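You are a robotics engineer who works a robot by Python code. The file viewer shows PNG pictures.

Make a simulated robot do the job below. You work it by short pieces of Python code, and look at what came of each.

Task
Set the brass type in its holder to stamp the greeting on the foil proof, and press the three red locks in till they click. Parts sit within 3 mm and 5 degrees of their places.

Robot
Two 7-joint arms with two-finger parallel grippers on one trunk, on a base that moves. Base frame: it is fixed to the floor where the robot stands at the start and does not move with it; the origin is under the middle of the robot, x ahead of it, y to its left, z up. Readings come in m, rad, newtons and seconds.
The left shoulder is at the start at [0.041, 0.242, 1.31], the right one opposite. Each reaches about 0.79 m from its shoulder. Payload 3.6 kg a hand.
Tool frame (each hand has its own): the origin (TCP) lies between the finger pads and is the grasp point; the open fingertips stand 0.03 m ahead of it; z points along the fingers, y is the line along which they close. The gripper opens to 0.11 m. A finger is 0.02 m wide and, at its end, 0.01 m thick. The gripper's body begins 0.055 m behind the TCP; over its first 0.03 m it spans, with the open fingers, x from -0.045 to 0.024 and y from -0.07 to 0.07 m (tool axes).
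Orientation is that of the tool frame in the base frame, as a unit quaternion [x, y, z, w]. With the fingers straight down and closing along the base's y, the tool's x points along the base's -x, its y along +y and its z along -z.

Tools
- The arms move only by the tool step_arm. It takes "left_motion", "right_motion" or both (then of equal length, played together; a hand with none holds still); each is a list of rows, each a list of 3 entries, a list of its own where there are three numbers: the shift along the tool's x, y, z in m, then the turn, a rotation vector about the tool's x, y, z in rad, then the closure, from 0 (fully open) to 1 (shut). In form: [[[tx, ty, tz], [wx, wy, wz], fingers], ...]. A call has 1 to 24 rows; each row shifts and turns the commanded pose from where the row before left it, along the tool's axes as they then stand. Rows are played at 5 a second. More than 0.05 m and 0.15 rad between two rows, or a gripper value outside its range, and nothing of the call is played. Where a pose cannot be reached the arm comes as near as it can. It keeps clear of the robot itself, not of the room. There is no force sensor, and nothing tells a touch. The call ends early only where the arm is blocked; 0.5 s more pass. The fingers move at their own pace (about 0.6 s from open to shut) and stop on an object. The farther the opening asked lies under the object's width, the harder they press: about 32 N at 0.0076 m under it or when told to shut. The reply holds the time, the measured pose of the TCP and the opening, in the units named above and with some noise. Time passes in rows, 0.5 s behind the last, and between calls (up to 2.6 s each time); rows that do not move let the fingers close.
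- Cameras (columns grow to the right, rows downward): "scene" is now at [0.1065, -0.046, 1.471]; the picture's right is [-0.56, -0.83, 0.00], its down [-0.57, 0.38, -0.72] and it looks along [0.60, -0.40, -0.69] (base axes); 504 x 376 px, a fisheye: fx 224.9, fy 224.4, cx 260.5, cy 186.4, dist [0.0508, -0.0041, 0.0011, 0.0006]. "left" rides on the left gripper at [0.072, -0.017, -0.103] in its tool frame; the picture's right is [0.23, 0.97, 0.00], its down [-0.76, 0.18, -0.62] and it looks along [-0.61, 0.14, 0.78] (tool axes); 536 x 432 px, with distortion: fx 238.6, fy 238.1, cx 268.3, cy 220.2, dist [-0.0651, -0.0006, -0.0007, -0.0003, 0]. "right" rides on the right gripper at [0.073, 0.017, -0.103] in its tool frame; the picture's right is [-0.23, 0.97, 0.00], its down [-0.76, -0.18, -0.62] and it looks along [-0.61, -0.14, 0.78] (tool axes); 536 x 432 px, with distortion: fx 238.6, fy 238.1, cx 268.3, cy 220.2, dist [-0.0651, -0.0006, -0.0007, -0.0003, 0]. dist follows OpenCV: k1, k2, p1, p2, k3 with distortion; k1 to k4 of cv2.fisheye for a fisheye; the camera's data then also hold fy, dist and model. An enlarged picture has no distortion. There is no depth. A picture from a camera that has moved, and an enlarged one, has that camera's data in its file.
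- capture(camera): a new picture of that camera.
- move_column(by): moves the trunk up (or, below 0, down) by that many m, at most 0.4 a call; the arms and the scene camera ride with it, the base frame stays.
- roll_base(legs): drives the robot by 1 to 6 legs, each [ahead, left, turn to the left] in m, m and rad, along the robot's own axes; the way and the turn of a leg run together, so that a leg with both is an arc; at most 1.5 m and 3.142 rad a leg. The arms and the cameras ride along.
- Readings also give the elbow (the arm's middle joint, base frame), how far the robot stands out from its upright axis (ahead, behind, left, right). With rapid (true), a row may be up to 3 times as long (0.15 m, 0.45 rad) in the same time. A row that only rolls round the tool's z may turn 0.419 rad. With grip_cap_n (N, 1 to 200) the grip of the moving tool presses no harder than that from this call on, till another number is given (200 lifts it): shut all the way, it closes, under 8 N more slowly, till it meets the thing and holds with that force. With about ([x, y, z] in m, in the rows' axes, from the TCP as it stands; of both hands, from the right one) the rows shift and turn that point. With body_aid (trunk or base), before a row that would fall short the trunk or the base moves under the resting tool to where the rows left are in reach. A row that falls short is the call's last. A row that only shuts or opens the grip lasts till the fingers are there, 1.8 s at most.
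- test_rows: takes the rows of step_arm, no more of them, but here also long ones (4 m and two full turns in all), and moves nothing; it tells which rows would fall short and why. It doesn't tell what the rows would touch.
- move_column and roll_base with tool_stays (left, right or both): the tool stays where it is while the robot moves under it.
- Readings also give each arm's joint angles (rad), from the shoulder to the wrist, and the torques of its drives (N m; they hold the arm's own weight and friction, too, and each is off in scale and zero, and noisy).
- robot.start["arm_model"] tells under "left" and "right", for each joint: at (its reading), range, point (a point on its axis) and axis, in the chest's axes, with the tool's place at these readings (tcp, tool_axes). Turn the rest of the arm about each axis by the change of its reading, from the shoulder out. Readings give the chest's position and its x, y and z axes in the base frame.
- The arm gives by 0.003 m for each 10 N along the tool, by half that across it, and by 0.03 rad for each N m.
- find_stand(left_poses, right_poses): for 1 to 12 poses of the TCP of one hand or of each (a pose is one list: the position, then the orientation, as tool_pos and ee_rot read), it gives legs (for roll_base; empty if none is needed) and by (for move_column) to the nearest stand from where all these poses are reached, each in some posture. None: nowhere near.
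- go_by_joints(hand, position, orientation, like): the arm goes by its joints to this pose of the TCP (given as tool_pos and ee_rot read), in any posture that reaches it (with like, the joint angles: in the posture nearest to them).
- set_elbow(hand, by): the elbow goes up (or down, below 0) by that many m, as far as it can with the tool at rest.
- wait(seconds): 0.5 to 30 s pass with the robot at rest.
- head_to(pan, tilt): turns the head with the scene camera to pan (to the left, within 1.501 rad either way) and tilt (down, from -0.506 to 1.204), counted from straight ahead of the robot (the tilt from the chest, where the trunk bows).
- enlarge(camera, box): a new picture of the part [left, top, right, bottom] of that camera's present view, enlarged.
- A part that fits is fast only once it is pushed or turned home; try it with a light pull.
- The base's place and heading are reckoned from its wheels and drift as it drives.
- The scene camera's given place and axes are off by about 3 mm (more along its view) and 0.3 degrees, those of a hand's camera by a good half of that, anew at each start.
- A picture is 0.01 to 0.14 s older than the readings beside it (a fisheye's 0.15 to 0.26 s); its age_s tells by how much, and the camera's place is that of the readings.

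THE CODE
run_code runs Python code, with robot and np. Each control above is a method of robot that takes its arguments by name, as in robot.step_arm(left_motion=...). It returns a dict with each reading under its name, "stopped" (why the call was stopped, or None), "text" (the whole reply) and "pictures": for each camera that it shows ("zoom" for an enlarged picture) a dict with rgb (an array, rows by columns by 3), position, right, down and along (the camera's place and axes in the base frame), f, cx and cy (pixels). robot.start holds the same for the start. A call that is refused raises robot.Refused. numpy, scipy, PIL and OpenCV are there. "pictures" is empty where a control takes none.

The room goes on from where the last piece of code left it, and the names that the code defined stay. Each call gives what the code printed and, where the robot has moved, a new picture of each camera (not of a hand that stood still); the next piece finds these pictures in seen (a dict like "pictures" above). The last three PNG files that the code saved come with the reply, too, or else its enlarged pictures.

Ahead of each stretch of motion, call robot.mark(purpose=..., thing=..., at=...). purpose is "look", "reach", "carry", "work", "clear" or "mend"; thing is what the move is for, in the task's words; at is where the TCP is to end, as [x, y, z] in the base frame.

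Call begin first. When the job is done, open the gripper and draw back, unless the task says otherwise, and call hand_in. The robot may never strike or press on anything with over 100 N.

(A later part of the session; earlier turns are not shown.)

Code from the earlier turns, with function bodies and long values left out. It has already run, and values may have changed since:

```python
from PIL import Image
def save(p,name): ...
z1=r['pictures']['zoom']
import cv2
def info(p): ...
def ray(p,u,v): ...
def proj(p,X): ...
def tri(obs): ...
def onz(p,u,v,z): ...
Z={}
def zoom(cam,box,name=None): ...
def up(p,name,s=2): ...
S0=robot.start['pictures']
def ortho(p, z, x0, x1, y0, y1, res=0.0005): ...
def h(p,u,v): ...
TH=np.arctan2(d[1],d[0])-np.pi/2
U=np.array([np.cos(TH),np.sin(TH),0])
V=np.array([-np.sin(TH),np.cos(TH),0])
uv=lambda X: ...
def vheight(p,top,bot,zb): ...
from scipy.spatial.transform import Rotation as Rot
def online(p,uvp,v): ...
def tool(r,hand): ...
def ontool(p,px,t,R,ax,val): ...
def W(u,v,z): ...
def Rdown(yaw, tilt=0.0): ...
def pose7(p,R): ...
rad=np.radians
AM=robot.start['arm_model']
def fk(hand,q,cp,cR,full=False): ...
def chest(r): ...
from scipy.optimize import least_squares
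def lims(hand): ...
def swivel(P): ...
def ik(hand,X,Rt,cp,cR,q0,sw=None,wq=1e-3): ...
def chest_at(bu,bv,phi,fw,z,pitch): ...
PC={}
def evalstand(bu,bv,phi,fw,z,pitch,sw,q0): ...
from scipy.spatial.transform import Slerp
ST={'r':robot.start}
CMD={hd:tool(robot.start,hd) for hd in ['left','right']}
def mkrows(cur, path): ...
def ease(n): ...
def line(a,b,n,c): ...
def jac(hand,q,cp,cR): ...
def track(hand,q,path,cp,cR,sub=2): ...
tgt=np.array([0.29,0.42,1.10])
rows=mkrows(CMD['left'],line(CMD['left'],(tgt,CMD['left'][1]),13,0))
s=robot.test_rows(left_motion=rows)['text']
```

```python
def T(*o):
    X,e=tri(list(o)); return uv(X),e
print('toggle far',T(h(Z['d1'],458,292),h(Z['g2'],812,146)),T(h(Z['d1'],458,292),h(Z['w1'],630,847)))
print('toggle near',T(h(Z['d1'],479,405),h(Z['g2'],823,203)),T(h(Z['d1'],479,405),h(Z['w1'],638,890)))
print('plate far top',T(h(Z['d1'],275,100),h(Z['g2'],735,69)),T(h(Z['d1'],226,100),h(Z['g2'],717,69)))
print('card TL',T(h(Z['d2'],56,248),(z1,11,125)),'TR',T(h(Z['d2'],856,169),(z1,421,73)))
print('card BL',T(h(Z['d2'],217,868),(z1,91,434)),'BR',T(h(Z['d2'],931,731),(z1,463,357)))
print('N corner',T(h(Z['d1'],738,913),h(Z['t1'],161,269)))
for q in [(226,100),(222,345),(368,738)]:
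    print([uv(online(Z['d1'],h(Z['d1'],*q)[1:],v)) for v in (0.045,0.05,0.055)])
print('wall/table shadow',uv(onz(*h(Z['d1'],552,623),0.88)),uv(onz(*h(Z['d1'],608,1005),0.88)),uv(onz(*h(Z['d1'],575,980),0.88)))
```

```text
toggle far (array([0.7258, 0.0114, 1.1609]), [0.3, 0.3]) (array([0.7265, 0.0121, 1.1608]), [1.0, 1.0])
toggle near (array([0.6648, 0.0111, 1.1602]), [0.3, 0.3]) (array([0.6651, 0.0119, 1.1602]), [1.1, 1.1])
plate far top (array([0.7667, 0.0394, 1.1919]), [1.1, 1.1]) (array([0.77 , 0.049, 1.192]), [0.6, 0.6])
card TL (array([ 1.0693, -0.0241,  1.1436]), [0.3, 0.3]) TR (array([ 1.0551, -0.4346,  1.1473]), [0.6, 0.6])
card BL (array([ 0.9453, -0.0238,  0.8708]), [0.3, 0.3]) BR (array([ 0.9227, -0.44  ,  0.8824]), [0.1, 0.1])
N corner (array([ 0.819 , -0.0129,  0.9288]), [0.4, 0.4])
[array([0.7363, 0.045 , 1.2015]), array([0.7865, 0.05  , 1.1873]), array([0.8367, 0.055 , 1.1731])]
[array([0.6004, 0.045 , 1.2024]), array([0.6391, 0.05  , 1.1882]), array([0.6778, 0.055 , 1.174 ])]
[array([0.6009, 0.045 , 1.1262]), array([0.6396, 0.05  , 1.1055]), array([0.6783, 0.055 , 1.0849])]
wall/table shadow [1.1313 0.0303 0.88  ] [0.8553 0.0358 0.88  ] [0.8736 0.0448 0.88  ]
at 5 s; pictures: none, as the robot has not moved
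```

```python
def HP_(u,v,z,yaw,tilt=0.):
    # hand pose from the fingertip centre in table coordinates; yaw, tilt in degrees
    R=Rdown(TH+rad(yaw),rad(tilt)); return W(u,v,z)-R[:,2]*0.03,R
def arc(a,b,ztop,c,n=None):
    # a,b: (u,v,z,yaw,tilt); rises, crosses and sinks in one curve
    a=np.array(a,float);b=np.array(b,float); s=np.linspace(0,1,201)
    ss=lambda x:(lambda y:y*y*(3-2*y))(np.clip(x,0,1))
    e1=0.12 if ztop-a[2]>0.012 else 0.; e2=0.12 if ztop-b[2]>0.012 else 0.
    hh=ss((s-e1)/(1-e1-e2)); Q=a+(b-a)*hh[:,None]
    Q[:,2]=a[2]+(ztop-a[2])*np.sin(np.pi/2*np.clip(s/0.33,0,1))+(b[2]-ztop)*(1-np.sin(np.pi/2*np.clip((1-s)/0.33,0,1)))
    d=np.diff(Q,axis=0); cost=np.maximum(np.linalg.norm(d[:,:3],axis=1)/0.034,np.hypot(d[:,3],d[:,4])/7.2); C=np.r_[0,np.cumsum(cost)]
    n=n or int(np.ceil(C[-1]))+1
    w=np.ones(n); w[0]=w[-1]=0.5 if n>2 else 1; t=np.cumsum(w)/w.sum()*C[-1]
    return [tuple(np.interp(x,C,Q[:,j]) for j in range(5))+(c,) for x in t]
def topath(L): return [HP_(*l[:5])+(l[5],) for l in L]
LU=[0.7115,0.6657,0.6200]; VR=-0.4639
PLAN=[('H',223,0,0,10,270),('A1',302.6,14,0,30,90),('P2',300.5,0,0,50,270),('P1',328.4,0,0,70,270),('Y2',178.6,0,0,90,270),
('S2',277.4,0,1,10,270),('N',306.2,14,1,30,270),('E1',291.7,0,1,50,270),('W',338,0,1,70,270),('S1',164,10,1,90,270),
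('G2',336.7,0,2,5,270),('Y1',327,0,2,20,270),('E2',363,0,2,40,270),('A2',208,14,2,60,270),('R',354.6,-10,2,80,270),('G1',212.5,0,2,95,270),
('L3',202,0,0,108,270),('L2',200,0,1,108,270),('L1',200,0,2,108,270)]
def simulate(bu,bv,phi,sw,plan,verbose=False):
    cp,cR=chest_at(bu,bv,rad(phi),0.048,1.2097,rad(7.27))
    k=plan[0]; cur=(PC[k[0]][0],PC[k[0]][1],0.93,k[1],k[2])
    q,e=ik('right',*HP_(*cur),cp,cR,np.array([0.7,0.9,-0.5,1.7,1.96,-2.1,1.0]) if sw<10 else np.array([2,0.8,-2,2.,1.8,-1.3,1.0]),rad(sw)); worst=0; q0=q.copy(); allo=[]
    for nm,yaw,tl,ln,s,py in plan:
        g=(PC[nm][0],PC[nm][1],0.896,yaw,tl); pl=(LU[ln],VR+s/1000,0.904,py,tl)
        o1=track('right',q,topath(arc(cur,g,0.95,0)),cp,cR); q=o1[-1,:7]
        o2=track('right',q,topath(arc(g,pl,0.95,0)),cp,cR); q=o2[-1,:7]; cur=pl
        o=np.r_[o1,o2]; allo.append(o)
        if verbose: print(nm.ljust(3),np.round(o1[-1,:7],2),np.round(uv(o1[-1,8:11]),2),'|',np.round(o2[-1,:7],2),int(o2[-1,11]),'err %.3f'%o[:,7].max(),len(o1),len(o2))
    o=np.concatenate(allo); return q0,o[:,:7].min(0),o[:,:7].max(0),o[:,7].max(),o[:,10].min()
print(simulate(0.2,-0.085,28,-30,PLAN,True))
```

```text
H   [ 0.52  0.91 -0.29  1.88  1.97 -2.44  1.12] [ 0.58 -0.43  1.04] | [-0.16  0.79  0.76  1.9   2.19 -2.86 -0.04] -45 err 0.000 4 11
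A1  [ 0.84  0.28 -0.2   1.41  1.84 -2.74 -0.18] [ 0.6  -0.23  1.  ] | [-0.98  1.34  0.89  2.02  1.82 -1.92  2.97] 2 err 0.000 16 33
P2  [-0.83  1.83  0.53  2.32  1.75 -1.35 -0.26] [ 0.59 -0.49  1.24] | [-0.47  1.07  0.68  1.98  1.96 -2.17 -0.25] -19 err 0.000 33 9
P1  [-1.01  2.47  0.69  2.08  1.89 -1.05 -0.58] [ 0.67 -0.31  1.29] | [-0.28  0.98  0.58  2.01  2.01 -2.39 -0.1 ] -28 err 0.000 13 13
Y2  [ 0.9   0.87 -0.74  1.71  1.91 -2.24  1.89] [ 0.63 -0.39  1.07] | [-0.32  1.08  0.52  2.04  1.97 -2.23 -0.09] -21 err 0.000 16 16
S2  [ 0.86  0.61 -0.43  1.47  1.81 -2.53  0.11] [ 0.62 -0.32  1.03] | [-0.41  0.77  0.88  2.07  2.12 -2.64 -0.15] -36 err 0.000 11 14
N   [ 1.17  0.28 -0.4   0.81  1.54 -2.23 -0.78] [ 0.65 -0.2   1.08] | [-0.37  0.72  0.94  1.98  2.27 -2.6  -0.24] -41 err 0.000 18 17
E1  [ 0.67  0.88 -0.59  2.05  2.   -2.42  0.25] [ 0.6  -0.41  1.04] | [-0.66  0.98  0.83  2.15  1.97 -2.18 -0.21] -18 err 0.000 12 12
W   [-1.11  2.56  0.85  2.19  1.81 -1.15 -0.43] [ 0.68 -0.28  1.28] | [-0.5   0.93  0.73  2.18  2.02 -2.35 -0.07] -25 err 0.000 14 14
S1  [-1.12  2.52  0.72  1.43  2.05 -1.03  1.73] [ 0.68 -0.29  1.27] | [-0.7   1.    0.83  2.15  2.   -1.97 -0.3 ] -16 err 0.025 18 18
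G2  [-0.81  1.74  0.49  2.45  1.69 -1.43 -0.79] [ 0.58 -0.5   1.23] | [-0.73  0.76  1.02  2.2   2.01 -2.33 -0.32] -24 err 0.000 13 13
Y1  [-1.14  2.57  0.68  1.34  2.37 -1.14 -1.28] [ 0.68 -0.28  1.27] | [ 0.48  2.16 -1.21  2.24  1.83 -0.75 -0.71] 51 err 0.000 16 16
E2  [ 0.48  1.02 -0.41  2.12  1.97 -2.32 -1.15] [ 0.57 -0.46  1.05] | [ 0.33  2.18 -1.08  2.28  1.78 -0.68 -0.63] 54 err 0.000 16 16
A2  [-1.02  2.56  0.68  2.02  1.57 -0.93  1.72] [ 0.67 -0.28  1.3 ] | [-0.59  0.68  0.98  2.2   2.18 -2.37 -0.28] -32 err 0.000 15 15
R   [ 0.84  0.55 -0.35  1.45  1.45 -2.36 -1.47] [ 0.62 -0.31  1.02] | [ 0.25  2.02 -0.81  2.4   1.62 -1.12 -0.05] 42 err 0.000 16 15
G1  [-0.91  2.3   0.42  1.61  2.26 -1.01  0.6 ] [ 0.65 -0.37  1.29] | [ 0.5   2.02 -1.04  2.37  1.7  -0.99 -0.27] 38 err 0.000 12 12
L3  [-0.62  1.9   0.27  2.1   1.86 -1.19  1.14] [ 0.59 -0.48  1.27] | [-0.21  1.05  0.43  2.06  2.   -2.31 -0.  ] -24 err 0.000 13 13
L2  [-0.79  2.17  0.41  2.35  1.69 -1.06  1.64] [ 0.64 -0.41  1.3 ] | [ 0.53  1.87 -0.92  2.23  1.82 -1.19 -0.27] 28 err 0.000 13 13
L1  [ 0.71  0.96 -0.76  2.27  1.97 -2.29  2.  ] [ 0.6  -0.42  1.06] | [ 0.48  1.99 -0.99  2.39  1.69 -1.03 -0.21] 36 err 0.000 13 13
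(array([ 0.6266,  0.9942, -0.3565,  1.9044,  2.1091, -2.4737,  1.2064]), array([-1.1399,  0.2751, -1.2059,  0.8097,  1.4515, -2.8622, -1.4722]), array([ 1.1826,  2.5656,  1.1454,  2.5008,  2.4086, -0.6174,  2.9978]), np.float64(0.025208881695274125), np.float64(0.9972748532257569))
at 5 s; pictures: none, as the robot has not moved
```

```python
import time,os
print(os.cpu_count())
def skew(a): return np.array([[0,-a[2],a[1]],[a[2],0,-a[0]],[-a[1],a[0],0]])
MD={}
for hd in AM:
    ax=np.array(AM[hd]['axis']); ax/=np.linalg.norm(ax,axis=1)[:,None]
    K=np.array([skew(a) for a in ax]); Ta=np.array(AM[hd]['tool_axes']).T; u_,s_,vt=np.linalg.svd(Ta)
    MD[hd]=(ax,np.array(AM[hd]['point']),K,K@K,np.array(AM[hd]['at']),np.array(AM[hd]['tcp']),u_@vt,np.array(AM[hd]['range']))
def bfk(hand,Q,CP,CR):
    ax,pt,K,K2,at,tcp,Ta,L=MD[hand]; n=len(Q); Rr=CR.copy(); tt=CP.copy(); P=np.zeros((n,7,3));A=np.zeros((n,7,3))
    for i in range(7):
        P[:,i]=Rr@pt[i]+tt; A[:,i]=Rr@ax[i]; d=(Q[:,i]-at[i])[:,None,None]
        Rr=Rr@(np.eye(3)+np.sin(d)*K[i]+(1-np.cos(d))*K2[i]); tt=P[:,i]-Rr@pt[i]
    return Rr@tcp+tt,Rr@Ta,P,A
def bstep(hand,Q,CP,CR,p,R,its=4):
    L=MD[hand][7]
    for it in range(its+1):
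        X,Rt,P,A=bfk(hand,Q,CP,CR); E=R@Rt.transpose(0,2,1)
        e=np.c_[p-X,0.1*np.c_[E[:,2,1]-E[:,1,2],E[:,0,2]-E[:,2,0],E[:,1,0]-E[:,0,1]]]
        if it==its: break
        J=np.concatenate([np.cross(A,X[:,None]-P),0.2*A],2).transpose(0,2,1)
        sol=lambda J:(J.transpose(0,2,1)@np.linalg.solve(J@J.transpose(0,2,1)+2e-5*np.eye(6),e[...,None]))[...,0]
        dq=sol(J); sat=(Q+dq<L[:,0]+0.03)&(dq<0)|(Q+dq>L[:,1]-0.03)&(dq>0)
        if sat.any(): dq=sol(J*~sat[:,None,:])
        dq/=np.maximum(1,np.abs(dq).max(1)/0.4)[:,None]
        Q=np.clip(Q+dq,L[:,0],L[:,1])
    return Q,np.linalg.norm(e,axis=1),P
def wallclear(P):
    # least distance of the arm's centre line from the wall and the toggles
    s=np.linspace(0,1,6)[None,:,None]
    pts=np.concatenate([P[:,1:2]*(1-s)+P[:,3:4]*s,P[:,3:4]*(1-s)+P[:,5:6]*s],1); u=pts@U;v=pts@V;z=pts[...,2]
    d=np.hypot(np.maximum(0.445-u,0),np.maximum(0.04-v,0))
    d2=np.sqrt(np.maximum(np.abs(u-0.695)-0.04,0)**2+np.maximum(0.01-v,0)**2+np.maximum(np.abs(z-1.155)-0.01,0)**2)
    return np.minimum(d,d2).min(1)
TRK={0:(0.023,1.311,3.42),1:(0.035,1.26,5.3),2:(0.048,1.2097,7.27)}
def bsim(hand,cands,plan):
    C=[chest_at(bu,bv,rad(phi),TRK[tk][0],TRK[tk][1],rad(TRK[tk][2])) for bu,bv,phi,tk,sw in cands]
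    CP=np.array([c[0] for c in C]);CR=np.array([c[1] for c in C])
    k=plan[0]; cur=(PC[k[0]][0],PC[k[0]][1],0.93,k[1],k[2]); Q=[]
    for c,cd in zip(C,cands):
        sw=cd[4]
        if hand=='right': q0=np.array([0.7,0.9,-0.5,1.7,1.96,-2.1,1.0]) if sw<10 else np.array([2,0.8,-2,2.,1.8,-1.3,1.0]); s=rad(sw)
        else: q0=np.array([0.7,0.9,-0.5,1.7,1.96,-2.1,2.0]) if sw<10 else np.array([2,0.8,-2,2.,2.1,-1.3,2.0]); s=rad(180-sw) if sw>0 else rad(-180-sw)
        Q.append(ik(hand,*HP_(*cur),*c,q0,s)[0])
    Q=np.array(Q); Q0=Q.copy(); n=len(Q); err=np.zeros(n); trav=np.zeros(n); clr=np.ones(n); mx=np.zeros(n); ez=np.ones(n)*2
    for nm,yaw,tl,ln,s,py in plan:
        g=(PC[nm][0],PC[nm][1],0.896,yaw,tl); pl=(LU[ln],VR+s/1000,0.904,py,tl)
        for p,R,c in topath(arc(cur,g,0.95,0))+topath(arc(g,pl,0.95,0)):
            Q2,e,P=bstep(hand,Q,CP,CR,p,R); err=np.maximum(err,e); trav+=np.abs(Q2-Q)[:,:6].sum(1); mx=np.maximum(mx,np.abs(Q2-Q).max(1)); clr=np.minimum(clr,wallclear(P)); ez=np.minimum(ez,P[:,3,2]); Q=Q2
        cur=pl
    return Q0,err,trav,clr,mx,ez
t0=time.time()
cands=[(bu,bv,phi,tk,sw) for bu in (0.17,0.2,0.225) for bv in (-0.04,-0.08,-0.12) for phi in (20,28,36) for tk in (0,2) for sw in (-40,-20,50) if np.hypot(0.447-bu,0.04-bv)>0.255]
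Q0,err,trav,clr,mx,ez=bsim('right',cands,PLAN)
for i in np.argsort(trav+1e5*np.maximum(err-0.001,0))[:14]: print(cands[i],'err %.4f trav %.0f clr %.3f mx %.2f ez %.2f'%(err[i],trav[i],clr[i],mx[i],ez[i]))
print(time.time()-t0)
```

```text
2
(0.17, -0.12, 36, 2, 50) err 0.0000 trav 122 clr 0.076 mx 0.41 ez 1.04
(0.2, -0.04, 36, 0, 50) err 0.0000 trav 144 clr 0.076 mx 0.27 ez 1.20
(0.2, -0.08, 36, 0, 50) err 0.0000 trav 150 clr 0.076 mx 0.27 ez 1.21
(0.2, -0.04, 20, 2, 50) err 0.0000 trav 153 clr 0.076 mx 0.23 ez 1.07
(0.2, -0.04, 36, 0, -40) err 0.0000 trav 157 clr 0.076 mx 0.30 ez 1.01
(0.17, -0.04, 28, 2, 50) err 0.0000 trav 162 clr 0.076 mx 0.24 ez 1.05
(0.2, -0.08, 36, 0, -40) err 0.0000 trav 162 clr 0.076 mx 0.27 ez 1.01
(0.17, -0.08, 28, 2, 50) err 0.0000 trav 164 clr 0.076 mx 0.27 ez 1.06
(0.17, -0.08, 36, 2, 50) err 0.0000 trav 166 clr 0.076 mx 0.37 ez 1.04
(0.17, -0.04, 36, 2, -40) err 0.0000 trav 183 clr 0.076 mx 0.59 ez 1.00
(0.17, -0.04, 36, 2, -20) err 0.0000 trav 185 clr 0.076 mx 0.61 ez 1.00
(0.17, -0.04, 36, 2, 50) err 0.0000 trav 186 clr 0.076 mx 0.59 ez 1.00
(0.2, -0.08, 20, 2, -20) err 0.0037 trav 110 clr 0.076 mx 0.56 ez 1.05
(0.2, -0.08, 20, 2, -40) err 0.0037 trav 115 clr 0.076 mx 0.56 ez 1.01
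23.58418345451355
at 5 s; pictures: none, as the robot has not moved
```

```python
cands=[(bu,bv,phi,2,sw) for bu in (0.27,0.31,0.34) for bv in (-0.42,-0.47,-0.52) for phi in (-15,0,12) for sw in (-30,40,70)]
Q0,err,trav,clr,mx,ez=bsim('left',cands,PLAN)
for i in np.argsort(trav+1e5*np.maximum(err-0.001,0)+1e4*np.maximum(0.07-clr,0))[:8]: print('L',cands[i],'err %.4f trav %.0f clr %.3f mx %.2f ez %.2f'%(err[i],trav[i],clr[i],mx[i],ez[i]))
cands=[(bu,bv,phi,2,sw) for bu in (0.18,0.2) for bv in (-0.02,-0.04,-0.06,-0.08) for phi in (14,17,20,24) for sw in (-35,-15,50)]
Q0,err,trav,clr,mx,ez=bsim('right',cands,PLAN)
for i in np.argsort(trav+1e5*np.maximum(err-0.001,0))[:14]: print('R',cands[i],'err %.4f trav %.0f clr %.3f mx %.2f ez %.2f'%(err[i],trav[i],clr[i],mx[i],ez[i]))
```

```text
L (0.31, -0.47, -15, 2, 40) err 0.1238 trav 148 clr 0.000 mx 1.60 ez 1.05
L (0.31, -0.47, -15, 2, 70) err 0.1238 trav 148 clr 0.000 mx 1.60 ez 1.05
L (0.31, -0.47, -15, 2, -30) err 0.1238 trav 154 clr 0.000 mx 1.60 ez 1.02
L (0.34, -0.52, 0, 2, 40) err 0.1271 trav 137 clr 0.007 mx 1.60 ez 1.19
L (0.34, -0.52, 0, 2, 70) err 0.1271 trav 137 clr 0.007 mx 1.60 ez 1.19
L (0.34, -0.52, 0, 2, -30) err 0.1271 trav 143 clr 0.007 mx 1.60 ez 1.03
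L (0.27, -0.42, 12, 2, 70) err 0.1280 trav 116 clr 0.000 mx 0.30 ez 1.19
L (0.27, -0.42, 12, 2, 40) err 0.1280 trav 116 clr 0.000 mx 0.30 ez 1.19
R (0.2, -0.02, 17, 2, 50) err 0.0000 trav 145 clr 0.076 mx 0.25 ez 1.09
R (0.2, -0.04, 20, 2, 50) err 0.0000 trav 153 clr 0.076 mx 0.23 ez 1.07
R (0.2, -0.06, 20, 2, 50) err 0.0000 trav 153 clr 0.076 mx 0.26 ez 1.08
R (0.2, -0.02, 20, 2, 50) err 0.0000 trav 153 clr 0.076 mx 0.21 ez 1.07
R (0.18, -0.02, 24, 2, 50) err 0.0000 trav 156 clr 0.076 mx 0.23 ez 1.06
R (0.18, -0.04, 24, 2, 50) err 0.0000 trav 157 clr 0.076 mx 0.24 ez 1.07
R (0.18, -0.06, 24, 2, 50) err 0.0000 trav 158 clr 0.076 mx 0.27 ez 1.07
R (0.2, -0.08, 24, 2, 50) err 0.0000 trav 159 clr 0.076 mx 0.40 ez 1.07
R (0.2, -0.02, 24, 2, 50) err 0.0000 trav 160 clr 0.076 mx 0.25 ez 1.05
R (0.2, -0.04, 24, 2, 50) err 0.0000 trav 163 clr 0.076 mx 0.25 ez 1.06
R (0.2, -0.06, 24, 2, 50) err 0.0000 trav 163 clr 0.076 mx 0.23 ez 1.06
R (0.18, -0.02, 20, 2, 50) err 0.0023 trav 148 clr 0.076 mx 0.34 ez 1.08
R (0.2, -0.08, 20, 2, -35) err 0.0037 trav 115 clr 0.076 mx 0.56 ez 1.01
R (0.2, -0.08, 20, 2, -15) err 0.0036 trav 120 clr 0.076 mx 0.59 ez 1.07
at 5 s; pictures: none, as the robot has not moved
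```

```python
for sw in (50,-25):
    print(simulate(0.2,-0.055,20,sw,PLAN,True))
```

```text
H   [ 2.17  0.88 -2.56  1.76  2.09 -1.09  0.54] [ 0.61 -0.41  1.28] | [ 2.53  1.76 -2.54  1.78  1.95 -1.76 -0.57] 0 err 0.000 4 11
A1  [ 1.84  0.51 -2.18  1.28  2.47 -1.19 -0.94] [ 0.66 -0.29  1.23] | [ 2.38  1.54 -2.56  1.91  1.83 -1.73  2.86] 12 err 0.000 16 33
P2  [ 2.18  1.16 -2.48  2.23  1.79 -1.29 -0.38] [ 0.57 -0.47  1.25] | [ 2.47  1.65 -2.56  1.86  1.95 -1.65 -0.48] 5 err 0.000 33 9
P1  [ 2.    0.64 -2.27  2.    1.92 -1.18 -0.65] [ 0.64 -0.33  1.27] | [ 2.42  1.59 -2.56  1.89  1.94 -1.58 -0.43] 8 err 0.000 13 13
Y2  [ 2.09  0.64 -2.51  1.59  2.24 -1.06  1.32] [ 0.64 -0.34  1.29] | [ 2.39  1.53 -2.55  1.92  1.94 -1.53 -0.39] 11 err 0.000 16 16
S2  [ 1.93  0.62 -2.3   1.33  2.28 -1.24 -0.47] [ 0.65 -0.32  1.25] | [ 2.61  2.02 -2.45  1.96  1.95 -2.08 -0.43] -15 err 0.000 11 14
N   [ 1.64  0.2  -2.09  0.48  2.74 -1.56 -1.23] [ 0.65 -0.19  1.18] | [ 2.52  2.02 -2.37  1.87  2.09 -1.9  -0.63] -13 err 0.000 18 17
E1  [ 2.11  0.78 -2.43  1.96  1.96 -1.11 -0.27] [ 0.63 -0.38  1.28] | [ 2.59  1.92 -2.53  2.04  1.93 -1.96 -0.33] -9 err 0.000 12 12
W   [ 2.    0.5  -2.24  2.13  1.85 -1.17 -0.54] [ 0.65 -0.29  1.27] | [ 2.5   1.82 -2.52  2.07  1.91 -1.83 -0.3 ] -3 err 0.000 14 14
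S1  [ 1.93  0.32 -2.48  1.11  2.34 -1.08  1.51] [ 0.65 -0.23  1.26] | [ 2.59  1.91 -2.54  2.04  1.99 -1.8  -0.41] -9 err 0.000 18 18
G2  [ 2.23  1.23 -2.55  2.36  1.72 -1.32 -0.92] [ 0.55 -0.49  1.25] | [ 2.48  2.16 -2.29  2.1   1.96 -2.18 -0.4 ] -18 err 0.000 13 13
Y1  [ 1.85  0.5  -2.2   1.19  2.3  -1.31 -1.28] [ 0.66 -0.28  1.23] | [ 2.53  2.17 -2.34  2.14  1.98 -2.22 -0.33] -20 err 0.000 16 16
E2  [ 2.1   1.   -2.4   2.02  1.9  -1.23 -1.58] [ 0.6  -0.43  1.26] | [ 2.48  2.1  -2.36  2.18  1.95 -2.12 -0.29] -16 err 0.000 16 16
A2  [ 2.06  0.51 -2.37  1.95  1.62 -0.95  1.59] [ 0.65 -0.29  1.29] | [ 2.53  2.19 -2.33  2.1   2.09 -2.06 -0.45] -21 err 0.000 15 15
R   [ 1.87  0.64 -2.21  1.31  2.03 -1.18 -1.74] [ 0.65 -0.33  1.24] | [ 2.41  1.81 -2.52  2.3   1.84 -2.    0.01] -1 err 0.000 16 15
G1  [ 2.    0.81 -2.37  1.48  2.21 -1.21  0.61] [ 0.63 -0.38  1.26] | [ 2.5   1.95 -2.51  2.27  1.91 -1.98 -0.13] -9 err 0.000 12 12
L3  [ 2.2   1.16 -2.5   1.99  1.92 -1.26  1.06] [ 0.57 -0.47  1.25] | [ 2.3   1.48 -2.49  1.94  1.94 -1.49 -0.34] 13 err 0.000 13 13
L2  [ 2.15  0.97 -2.47  2.26  1.77 -1.2   1.54] [ 0.6  -0.43  1.27] | [ 2.42  1.66 -2.54  2.12  1.89 -1.67 -0.21] 4 err 0.000 13 13
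L1  [ 2.12  0.8  -2.42  2.18  1.81 -1.13  1.59] [ 0.62 -0.38  1.28] | [ 2.46  1.88 -2.52  2.29  1.88 -1.89 -0.1 ] -5 err 0.000 13 13
(array([ 2.2662,  0.8981, -2.5656,  1.7863,  2.165 , -1.1786,  0.5541]), array([ 1.645 ,  0.2004, -2.5656,  0.4798,  1.6212, -2.271 , -1.7377]), array([ 2.6806,  2.1945, -2.0862,  2.4014,  2.7412, -0.889 ,  2.8815]), np.float64(2.884916934611092e-10), np.float64(1.0716196386683503))
H   [ 0.82  0.92 -0.66  1.76  1.92 -2.24  0.96] [ 0.57 -0.43  1.07] | [-0.1   1.07  0.43  1.78  1.95 -2.3  -0.39] -27 err 0.000 4 11
A1  [ 0.99  0.34 -0.54  1.28  1.8  -2.37 -0.42] [ 0.61 -0.26  1.03] | [ 0.5   1.54 -0.64  1.91  1.83 -1.79  2.87] 8 err 0.000 16 33
P2  [ 0.64  1.17 -0.69  2.23  1.9  -2.06 -0.19] [ 0.52 -0.49  1.1 ] | [ 0.47  1.64 -0.67  1.86  1.97 -1.47 -0.54] 15 err 0.000 33 9
P1  [ 0.88  0.64 -0.86  2.    2.02 -2.51 -0.22] [ 0.59 -0.35  1.03] | [ 0.27  1.6  -0.44  1.89  1.95 -1.53 -0.45] 11 err 0.000 13 13
Y2  [ 1.05  0.75 -0.89  1.59  1.88 -2.19  1.78] [ 0.61 -0.37  1.07] | [ 0.05  1.35 -0.03  1.92  1.93 -1.88 -0.27] -6 err 0.000 16 16
S2  [ 1.    0.52 -0.6   1.33  1.74 -2.4  -0.05] [ 0.61 -0.31  1.05] | [-0.35  1.01  0.64  1.96  1.98 -2.31 -0.35] -25 err 0.000 11 14
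N   [ 1.34  0.13 -0.57  0.48  1.49 -2.02 -1.03] [ 0.64 -0.18  1.12] | [-0.22  0.87  0.7   1.87  2.18 -2.44 -0.37] -37 err 0.000 18 17
E1  [ 0.78  0.77 -0.68  1.96  2.   -2.47  0.17] [ 0.57 -0.39  1.03] | [-0.3   1.05  0.52  2.04  1.99 -2.28 -0.22] -23 err 0.000 12 12
W   [ 0.85  0.52 -0.93  2.13  2.13 -2.69 -0.03] [ 0.58 -0.32  1.01] | [-0.36  1.17  0.47  2.07  1.95 -2.1  -0.22] -15 err 0.000 14 14
S1  [-1.15  2.56  0.8   1.44  1.99 -1.    1.67] [ 0.65 -0.31  1.27] | [-0.96  1.35  0.87  2.04  1.99 -1.57 -0.49] 2 err 0.047 18 18
G2  [-1.11  1.85  0.82  2.36  1.74 -1.44 -0.9 ] [ 0.55 -0.5   1.22] | [-0.86  1.06  0.93  2.1   1.93 -1.97 -0.47] -9 err 0.000 13 13
Y1  [-1.13  2.48  0.81  1.51  2.16 -1.05 -1.26] [ 0.64 -0.34  1.27] | [-0.51  0.92  0.78  2.14  2.01 -2.35 -0.28] -25 err 0.048 16 16
E2  [ 0.61  0.85 -0.47  2.02  2.02 -2.51 -1.16] [ 0.54 -0.43  1.03] | [-0.54  0.97  0.73  2.18  1.99 -2.28 -0.23] -22 err 0.000 16 16
A2  [-1.15  2.57  0.87  1.96  1.61 -1.05  1.59] [ 0.65 -0.31  1.27] | [-0.74  1.01  0.86  2.1   2.06 -1.91 -0.51] -14 err 0.003 15 15
R   [-1.14  2.57  0.69  1.35  2.13 -1.   -1.81] [ 0.65 -0.31  1.27] | [-0.15  2.08 -0.4   2.3   1.69 -1.04 -0.15] 45 err 0.006 16 15
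G1  [-0.96  2.56  0.33  1.48  2.53 -0.91  0.34] [ 0.63 -0.33  1.31] | [ 0.13  1.97 -0.61  2.27  1.78 -1.   -0.36] 38 err 0.000 12 12
L3  [-0.68  2.35  0.14  1.99  2.06 -0.76  0.83] [ 0.59 -0.4   1.34] | [-0.44  1.86  0.1   1.94  1.97 -1.22 -0.44] 28 err 0.000 13 13
L2  [-0.73  2.55  0.24  2.26  1.76 -0.66  1.41] [ 0.61 -0.34  1.36] | [-0.05  1.81 -0.29  2.12  1.88 -1.23 -0.34] 26 err 0.000 13 13
L1  [-0.85  2.55  0.45  2.18  1.83 -0.82  1.5 ] [ 0.62 -0.33  1.34] | [ 0.34  1.84 -0.71  2.29  1.78 -1.22 -0.26] 27 err 0.000 13 13
(array([ 0.917 ,  0.9583, -0.6982,  1.7874,  2.042 , -2.3139,  1.0376]), array([-1.1519,  0.1259, -0.99  ,  0.4801,  1.4935, -2.6932, -1.8095]), array([ 1.3435,  2.5656,  1.0782,  2.4017,  2.5548, -0.6596,  2.8858]), np.float64(0.04800877224423584), np.float64(1.008112760920794))
at 5 s; pictures: none, as the robot has not moved
```

```python
x0,y0,h0=ST['r']['robot x, y, heading']
tg=W(0.198,-0.057,0); th=TH+rad(20)-h0
d=Rot.from_euler('z',-h0-th/2).apply(tg-np.array([x0,y0,0]))
print(d,th)
robot.mark(purpose='reach',thing='brass type',at=list(map(float,W(0.61,-0.31,1.204))))
r=robot.roll_base(legs=[[float(d[0]),float(d[1]),float(th)]]); print(r['text']); ST['r']=r
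print(uv(np.r_[r['robot x, y, heading'][:2],0]),np.degrees(r['robot x, y, heading'][2]-TH))
```

```text
[ 0.1753 -0.1089  0.    ] 0.12536493881843397
clock: 7.4
left_tool_pos: [0.4187, 0.355, 0.9996]
left_ee_rot: [-0.059, 0.998, 0.0, -0.001]
left_grip_width: 0.11
left_joint angles: [0.862, 1.827, -0.923, 2.349, 2.053, -1.573, 1.049]
left_joint torques: [4.31, 8.13, 5.41, -0.23, -0.04, 0.0, -0.12]
left_elbow: [0.1569, 0.4539, 1.262]
right_tool_pos: [0.5264, -0.437, 1.2044]
right_ee_rot: [-0.062, 0.998, -0.003, -0.01]
right_grip_width: 0.11
right_joint angles: [0.428, 2.244, -0.007, 2.169, 2.861, -1.806, 1.018]
right_joint torques: [4.93, 8.53, 4.29, -4.15, -0.13, 0.08, 0.0]
right_elbow: [0.2763, -0.5763, 1.406]
trunk travel left (down, up): [-0.324, 0.439]
robot x, y, heading: [0.1794, -0.0942, 0.12]
stands out: [0.363, 0.306, 0.62, 0.563]
chest position: [0.2263, -0.0905, 1.2113]
chest axes: [[0.9848, 0.1191, -0.1266], [-0.1201, 0.9928, -0.0004], [0.1257, 0.0156, 0.992]]
head pan, tilt: [-0.588, 0.763]
[ 0.1959 -0.0519  0.    ] 19.749907427870912
at 7 s; pictures: scene, right, left
```

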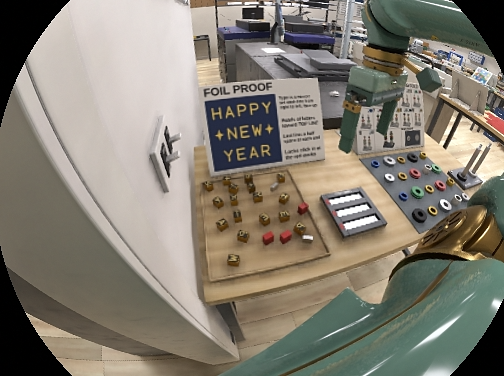

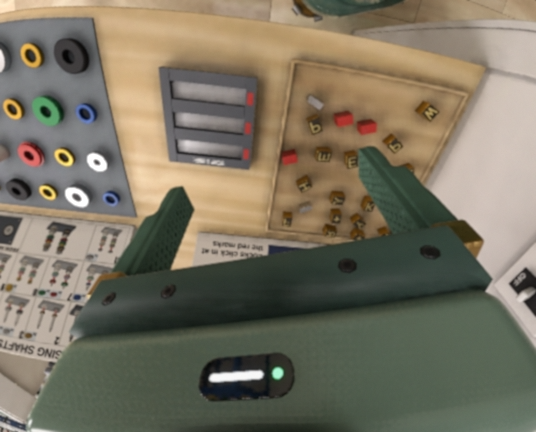

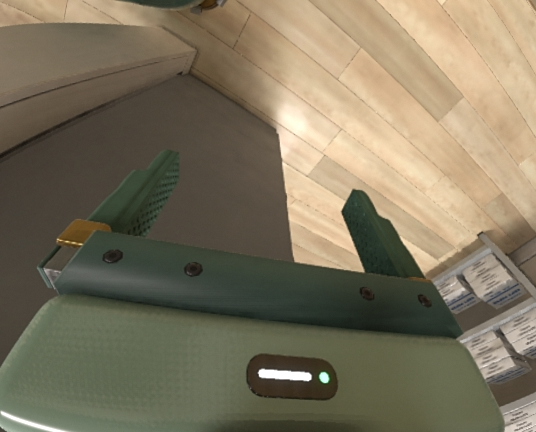

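```python
Z['A_h']=zoom('right',[145,55,275,180]); up(Z['A_h'],'a.png')
Z['A_t1']=zoom('right',[275,85,400,186]); up(Z['A_t1'],'b.png')
Z['A_t2']=zoom('right',[270,155,390,250]); up(Z['A_t2'],'c.png')
Z['B_h']=zoom('scene',[316,178,392,246])
Z['B_t1']=zoom('scene',[198,168,262,232])
Z['B_t2']=zoom('scene',[250,168,320,238])
Z['B_t3']=zoom('scene',[210,205,280,275])
Z['B_t4']=zoom('scene',[255,195,320,255])
for k in Z:
    if k[:2] in('A_','B_'): print(k,info(Z[k]))
```

```text
A_h {'position': array([ 0.4548, -0.4288,  1.3089]), 'right': array([ 0.1073,  0.9941, -0.0105]), 'down': array([ 0.7892, -0.0788,  0.609 ]), 'along': array([ 0.6047, -0.0736, -0.7931]), 'f': 770.4, 'cx': 466.8, 'cy': 564.2, 'age_s': 0.108}
A_t1 {'position': array([ 0.4548, -0.4288,  1.3089]), 'right': array([ 0.1073,  0.9941, -0.0105]), 'down': array([ 0.7892, -0.0788,  0.609 ]), 'along': array([ 0.6047, -0.0736, -0.7931]), 'f': 963.8, 'cx': -24.2, 'cy': 572.3, 'age_s': 0.108}
A_t2 {'position': array([ 0.4548, -0.4288,  1.3089]), 'right': array([ 0.1073,  0.9941, -0.0105]), 'down': array([ 0.7892, -0.0788,  0.609 ]), 'along': array([ 0.6047, -0.0736, -0.7931]), 'f': 1040.1, 'cx': -7.3, 'cy': 295.9, 'age_s': 0.108}
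B_h {'position': array([ 0.3242, -0.1249,  1.3695]), 'right': array([-0.4514, -0.8923,  0.0002]), 'down': array([-0.616 ,  0.3115, -0.7236]), 'along': array([ 0.6456, -0.3268, -0.6903]), 'f': 1221.9, 'cx': -307.0, 'cy': 93.1, 'age_s': 0.185}
B_t1 {'position': array([ 0.3242, -0.1249,  1.3695]), 'right': array([-0.4514, -0.8923,  0.0002]), 'down': array([-0.616 ,  0.3115, -0.7236]), 'along': array([ 0.6456, -0.3268, -0.6903]), 'f': 1712.4, 'cx': 492.6, 'cy': 144.1, 'age_s': 0.185}
B_t2 {'position': array([ 0.3242, -0.1249,  1.3695]), 'right': array([-0.4514, -0.8923,  0.0002]), 'down': array([-0.616 ,  0.3115, -0.7236]), 'along': array([ 0.6456, -0.3268, -0.6903]), 'f': 1564.1, 'cx': 74.7, 'cy': 130.8, 'age_s': 0.185}
B_t3 {'position': array([ 0.3242, -0.1249,  1.3695]), 'right': array([-0.4514, -0.8923,  0.0002]), 'down': array([-0.616 ,  0.3115, -0.7236]), 'along': array([ 0.6456, -0.3268, -0.6903]), 'f': 1498.0, 'cx': 362.5, 'cy': -124.8, 'age_s': 0.185}
B_t4 {'position': array([ 0.3242, -0.1249,  1.3695]), 'right': array([-0.4514, -0.8923,  0.0002]), 'down': array([-0.616 ,  0.3115, -0.7236]), 'along': array([ 0.6456, -0.3268, -0.6903]), 'f': 1666.0, 'cx': 41.7, 'cy': -47.1, 'age_s': 0.185}
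at 7 s; pictures: a.png, b.png, c.png
```

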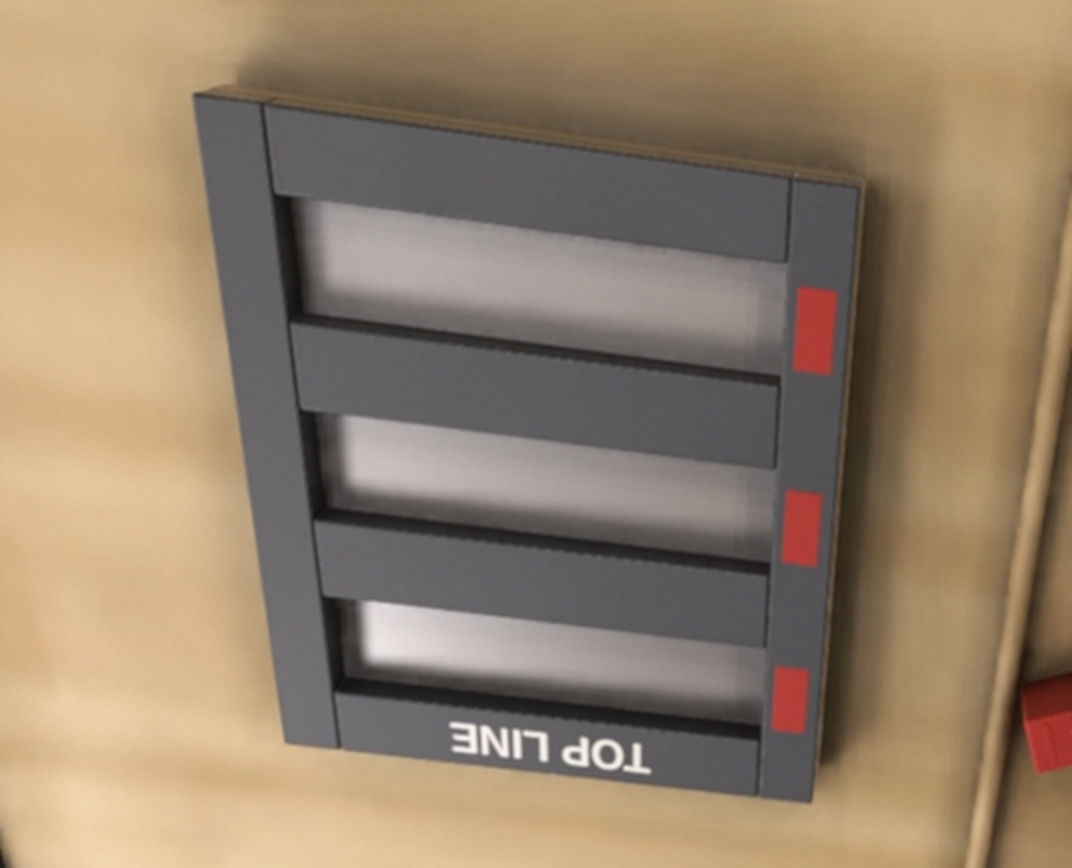

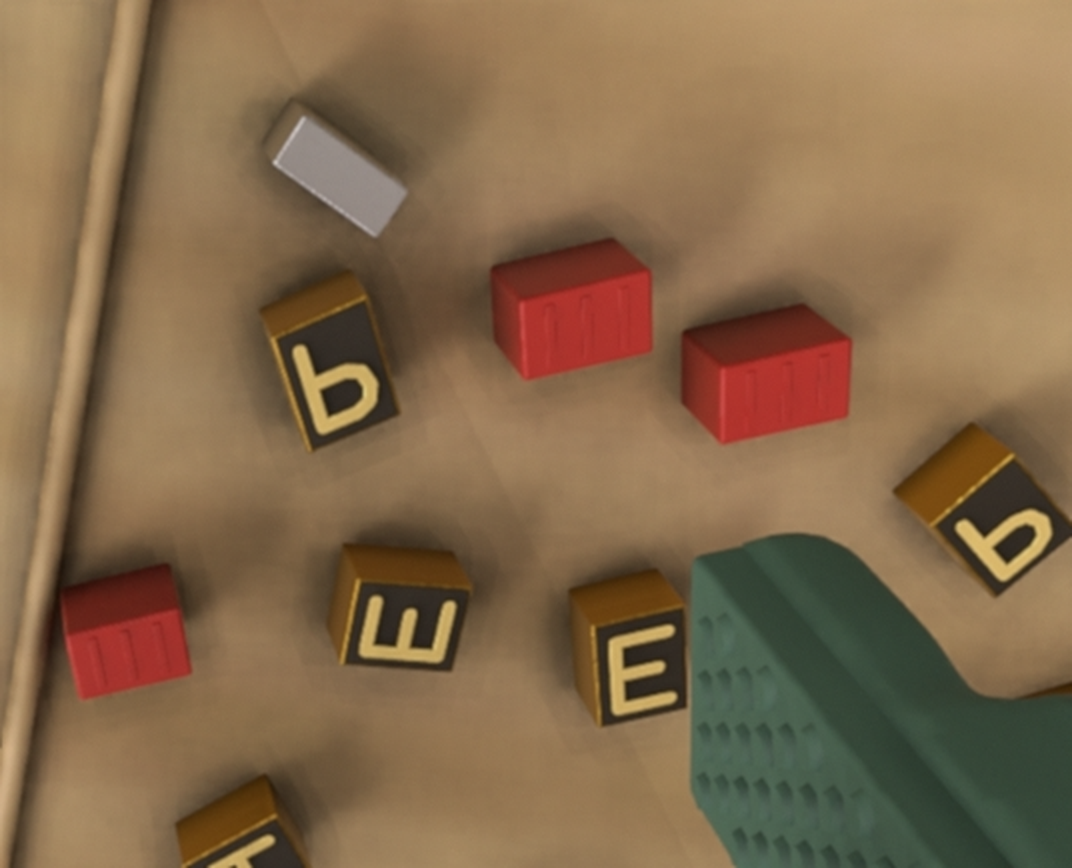

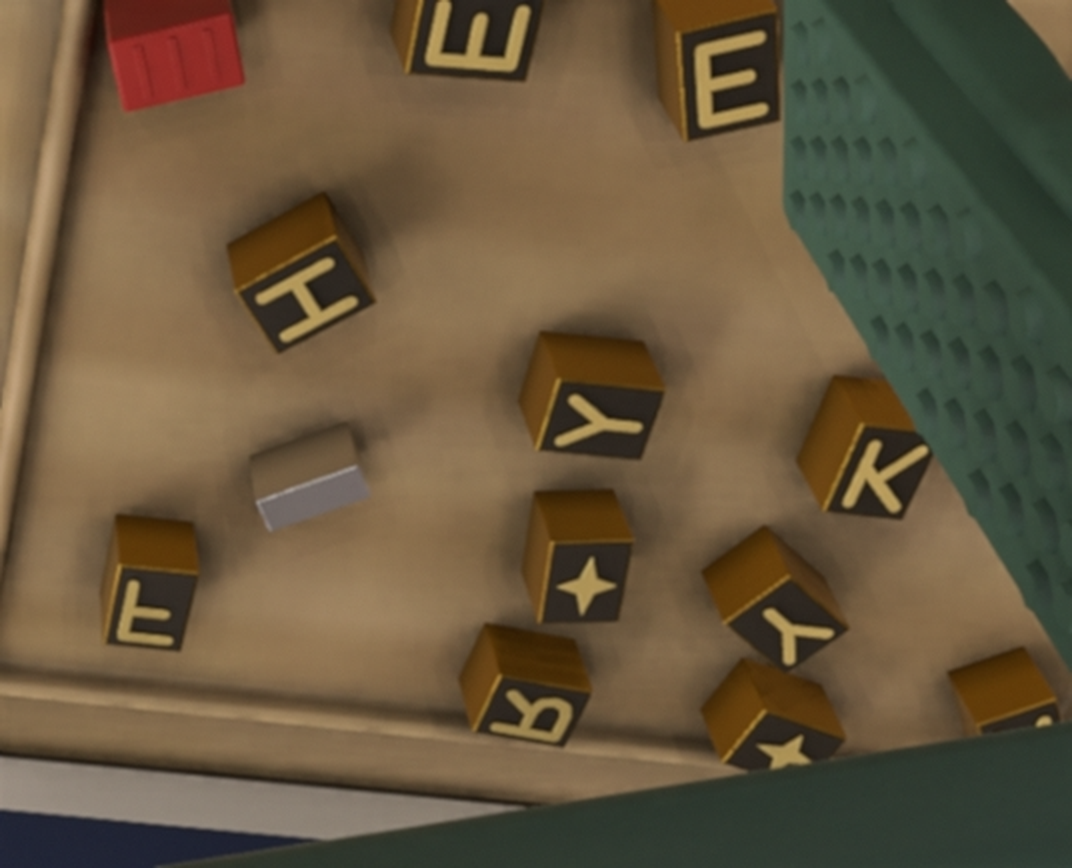

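```python
from scipy.ndimage import map_coordinates, gaussian_filter
BT=np.array([U,V,[0,0,1.]])   # rows: table axes
def toW(P): return np.asarray(P)@BT
def edge_obs(p,segs,rng_,mask=None,step=5,sig=1.0,minc=3.):
    # segs: (n,2,3) world; returns list of (seg index, t, pixel, normal, weight)
    key='_g%.1f'%sig
    if key not in p: p[key]=np.stack([gaussian_filter(np.sqrt(p['rgb'][...,c].astype(float)*255),sig) for c in range(3)])
    G=p[key]; Hh,Ww=G.shape[1:]; out=[]; offs=np.arange(-rng_-1,rng_+1.01,0.5)
    for i,(a,b) in enumerate(segs):
        A,B=proj(p,[a,b]); Ln=np.linalg.norm(B-A)
        if Ln<8 or Ln>5000: continue
        tg=(B-A)/Ln; n=np.array([-tg[1],tg[0]]); ts=np.linspace(0.12,0.88,int(np.clip(Ln/step,3,24)))
        X=a+ts[:,None]*(b-a); C=proj(p,X)
        ok=(C[:,0]>rng_+3)&(C[:,1]>rng_+3)&(C[:,0]<Ww-rng_-4)&(C[:,1]<Hh-rng_-4)
        if mask is not None: ok&=mask(X,i)
        for t,c in zip(ts[ok],C[ok]):
            S=c+offs[:,None]*n; pr=0
            for dd in (-1.5,0,1.5): pr=pr+np.stack([map_coordinates(G[ch],[S[:,1]+dd*tg[1],S[:,0]+dd*tg[0]],order=1) for ch in range(3)])/3
            g=np.linalg.norm(pr[:,2:]-pr[:,:-2],axis=0); gw=g*np.exp(-0.5*(offs[1:-1]/rng_)**2); j=int(np.argmax(gw))
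            while 0<j<len(g)-1 and max(g[j-1],g[j+1])>g[j]: j+=1 if g[j+1]>g[j-1] else -1
            if j==0 or j==len(g)-1 or g[j]<minc: continue
            dl=0.5*(g[j-1]-g[j+1])/(g[j-1]-2*g[j]+g[j+1]-1e-9)
            out.append((i,t,c+(offs[j+1]+0.5*dl)*n,n,min(g[j],12)/12))
    return out
def fit(model,x0,pics,sigma,ranges=(10,6,3,3),mask=None):
    # model(x,pic)->segments (world); sigma: prior per parameter (0: fixed)
    x0=np.array(x0,float); sigma=np.array(sigma,float); fr=sigma>0; x=x0.copy()
    for rg in ranges:
        O=[]
        for p in pics:
            o=edge_obs(p,model(x,p),rg,None if mask is None else (lambda X,i,p=p:mask(p,X,i)))
            if o: O.append((p,np.array([a[0] for a in o]),np.array([a[1] for a in o]),np.array([a[2] for a in o]),np.array([a[3] for a in o]),np.array([a[4] for a in o])))
        if not O: return x,None
        xr=x.copy()
        def f(y,raw=False):
            xx=xr.copy(); xx[fr]=x0[fr]+y*sigma[fr]; res=[]
            for p,I,T_,C,N,Wt in O:
                S=model(xx,p,xr); X=S[I,0]+T_[:,None]*(S[I,1]-S[I,0]); res.append(((proj(p,X)-C)*N).sum(1)*(1 if raw else Wt))
            return np.concatenate(res) if raw else np.r_[np.concatenate(res),y]
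        s=least_squares(f,(x-x0)[fr]/sigma[fr],loss='cauchy',f_scale=max(0.8,rg/5),diff_step=None); x[fr]=x0[fr]+s.x*sigma[fr]
    e=f(s.x,True); return x,(len(e),round(float(np.median(np.abs(e))),2))
def boxsegs(c,R,d,cam,ref=None):
    # c: centre of the top face; R: axes (long, wide, up); d: sizes
    sg=[(-1,-1),(1,-1),(1,1),(-1,1)]; mk=lambda c,R,d:[c+R@np.array([a*d[0]/2,b*d[1]/2,0]) for a,b in sg]
    top=mk(c,R,d); bot=[t-R[:,2]*d[2] for t in top]
    c0,R0,d0=ref if ref is not None else (c,R,d); t0=mk(c0,R0,d0)
    nr=[-R0[:,1],R0[:,0],R0[:,1],-R0[:,0]]; vis=[(cam-t0[i])@nr[i]/np.linalg.norm(cam-t0[i])>0.07 for i in range(4)]
    S=[(top[i],top[(i+1)%4]) for i in range(4)]
    S+=[(top[i],bot[i]) for i in range(4) if vis[i]!=vis[i-1]]
    S+=[(bot[i],bot[(i+1)%4]) for i in range(4) if vis[i]]
    return np.array(S)
def Ryaw(a): return Rot.from_euler('z',TH+rad(a)).as_matrix()
def boxmodel(x,p,xr=None):
    g=lambda x:(W(*x[:3]),Ryaw(x[3]),x[4:7])
    return boxsegs(*g(x),p['position'],None if xr is None else g(xr))
def holdermodel(x,p,xr=None):
    u,v,z,a,sl,sw,pt,ou,ov=x; S=[]
    def rect(u0,u1,v0,v1): 
        c=[(u0,v0),(u1,v0),(u1,v1),(u0,v1)]; return [(c[i],c[(i+1)%4]) for i in range(4)]
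    for k in (1,0,-1): S+=rect(k*pt-sw/2,k*pt+sw/2,-sl/2,sl/2)
    S+=rect(-ou/2,ou/2,-ov/2,ov/2); S=np.array(S); S=np.concatenate([S,np.zeros(S.shape[:2]+(1,))],2)
    return W(u,v,z)+S@Ryaw(a).T
def overlay(p,segsets,name,s=2):
    im=np.array(Image.fromarray(p['rgb']).resize((p['rgb'].shape[1]*s,p['rgb'].shape[0]*s),Image.LANCZOS))
    for S,col in segsets:
        for a,b in S:
            Q=(proj(p,a+np.linspace(0,1,6)[:,None]*(b-a))+0.5)*s-0.5
            if np.abs(Q).max()<2e4: cv2.polylines(im,[np.round(Q*16).astype(np.int32)],False,col,1,cv2.LINE_AA,4)
    if name: Image.fromarray(im).save(name)
    return im
for q in [(194,94),(859,185),(812,802),(285,743)]: print(uv(onz(*h(Z['A_h'],*q),0.901)))
HX0=[0.6658,-0.406,0.901,0,0.1153,0.027,0.0457,0.152,0.147]
for k in ['A_h','B_h','h1']:
    x,e=fit(holdermodel,HX0,[Z[k]],[.01,.01,0,2,.002,.002,.002,.003,.003],ranges=(14,8,4,3)); print(k,x,e)
    overlay(Z[k],[(holdermodel(x,Z[k]),(0,255,0))],k+'.png')
```

```text
[ 0.5844 -0.4804  0.901 ]
[ 0.5842 -0.3328  0.901 ]
[ 0.7373 -0.3329  0.901 ]
[ 0.7374 -0.4814  0.901 ]
A_h [ 0.6612 -0.4061  0.901  -0.1217  0.1206  0.0266  0.046   0.1525  0.1497] (298, 0.26)
B_h [ 0.6649 -0.406   0.901  -0.0349  0.1178  0.0269  0.0459  0.152   0.1469] (297, 0.09)
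h1 [ 0.6662 -0.4065  0.901   0.0686  0.1175  0.0268  0.0458  0.1517  0.1468] (289, 0.11)
at 7 s; pictures: A_h.png, B_h.png, h1.png
```

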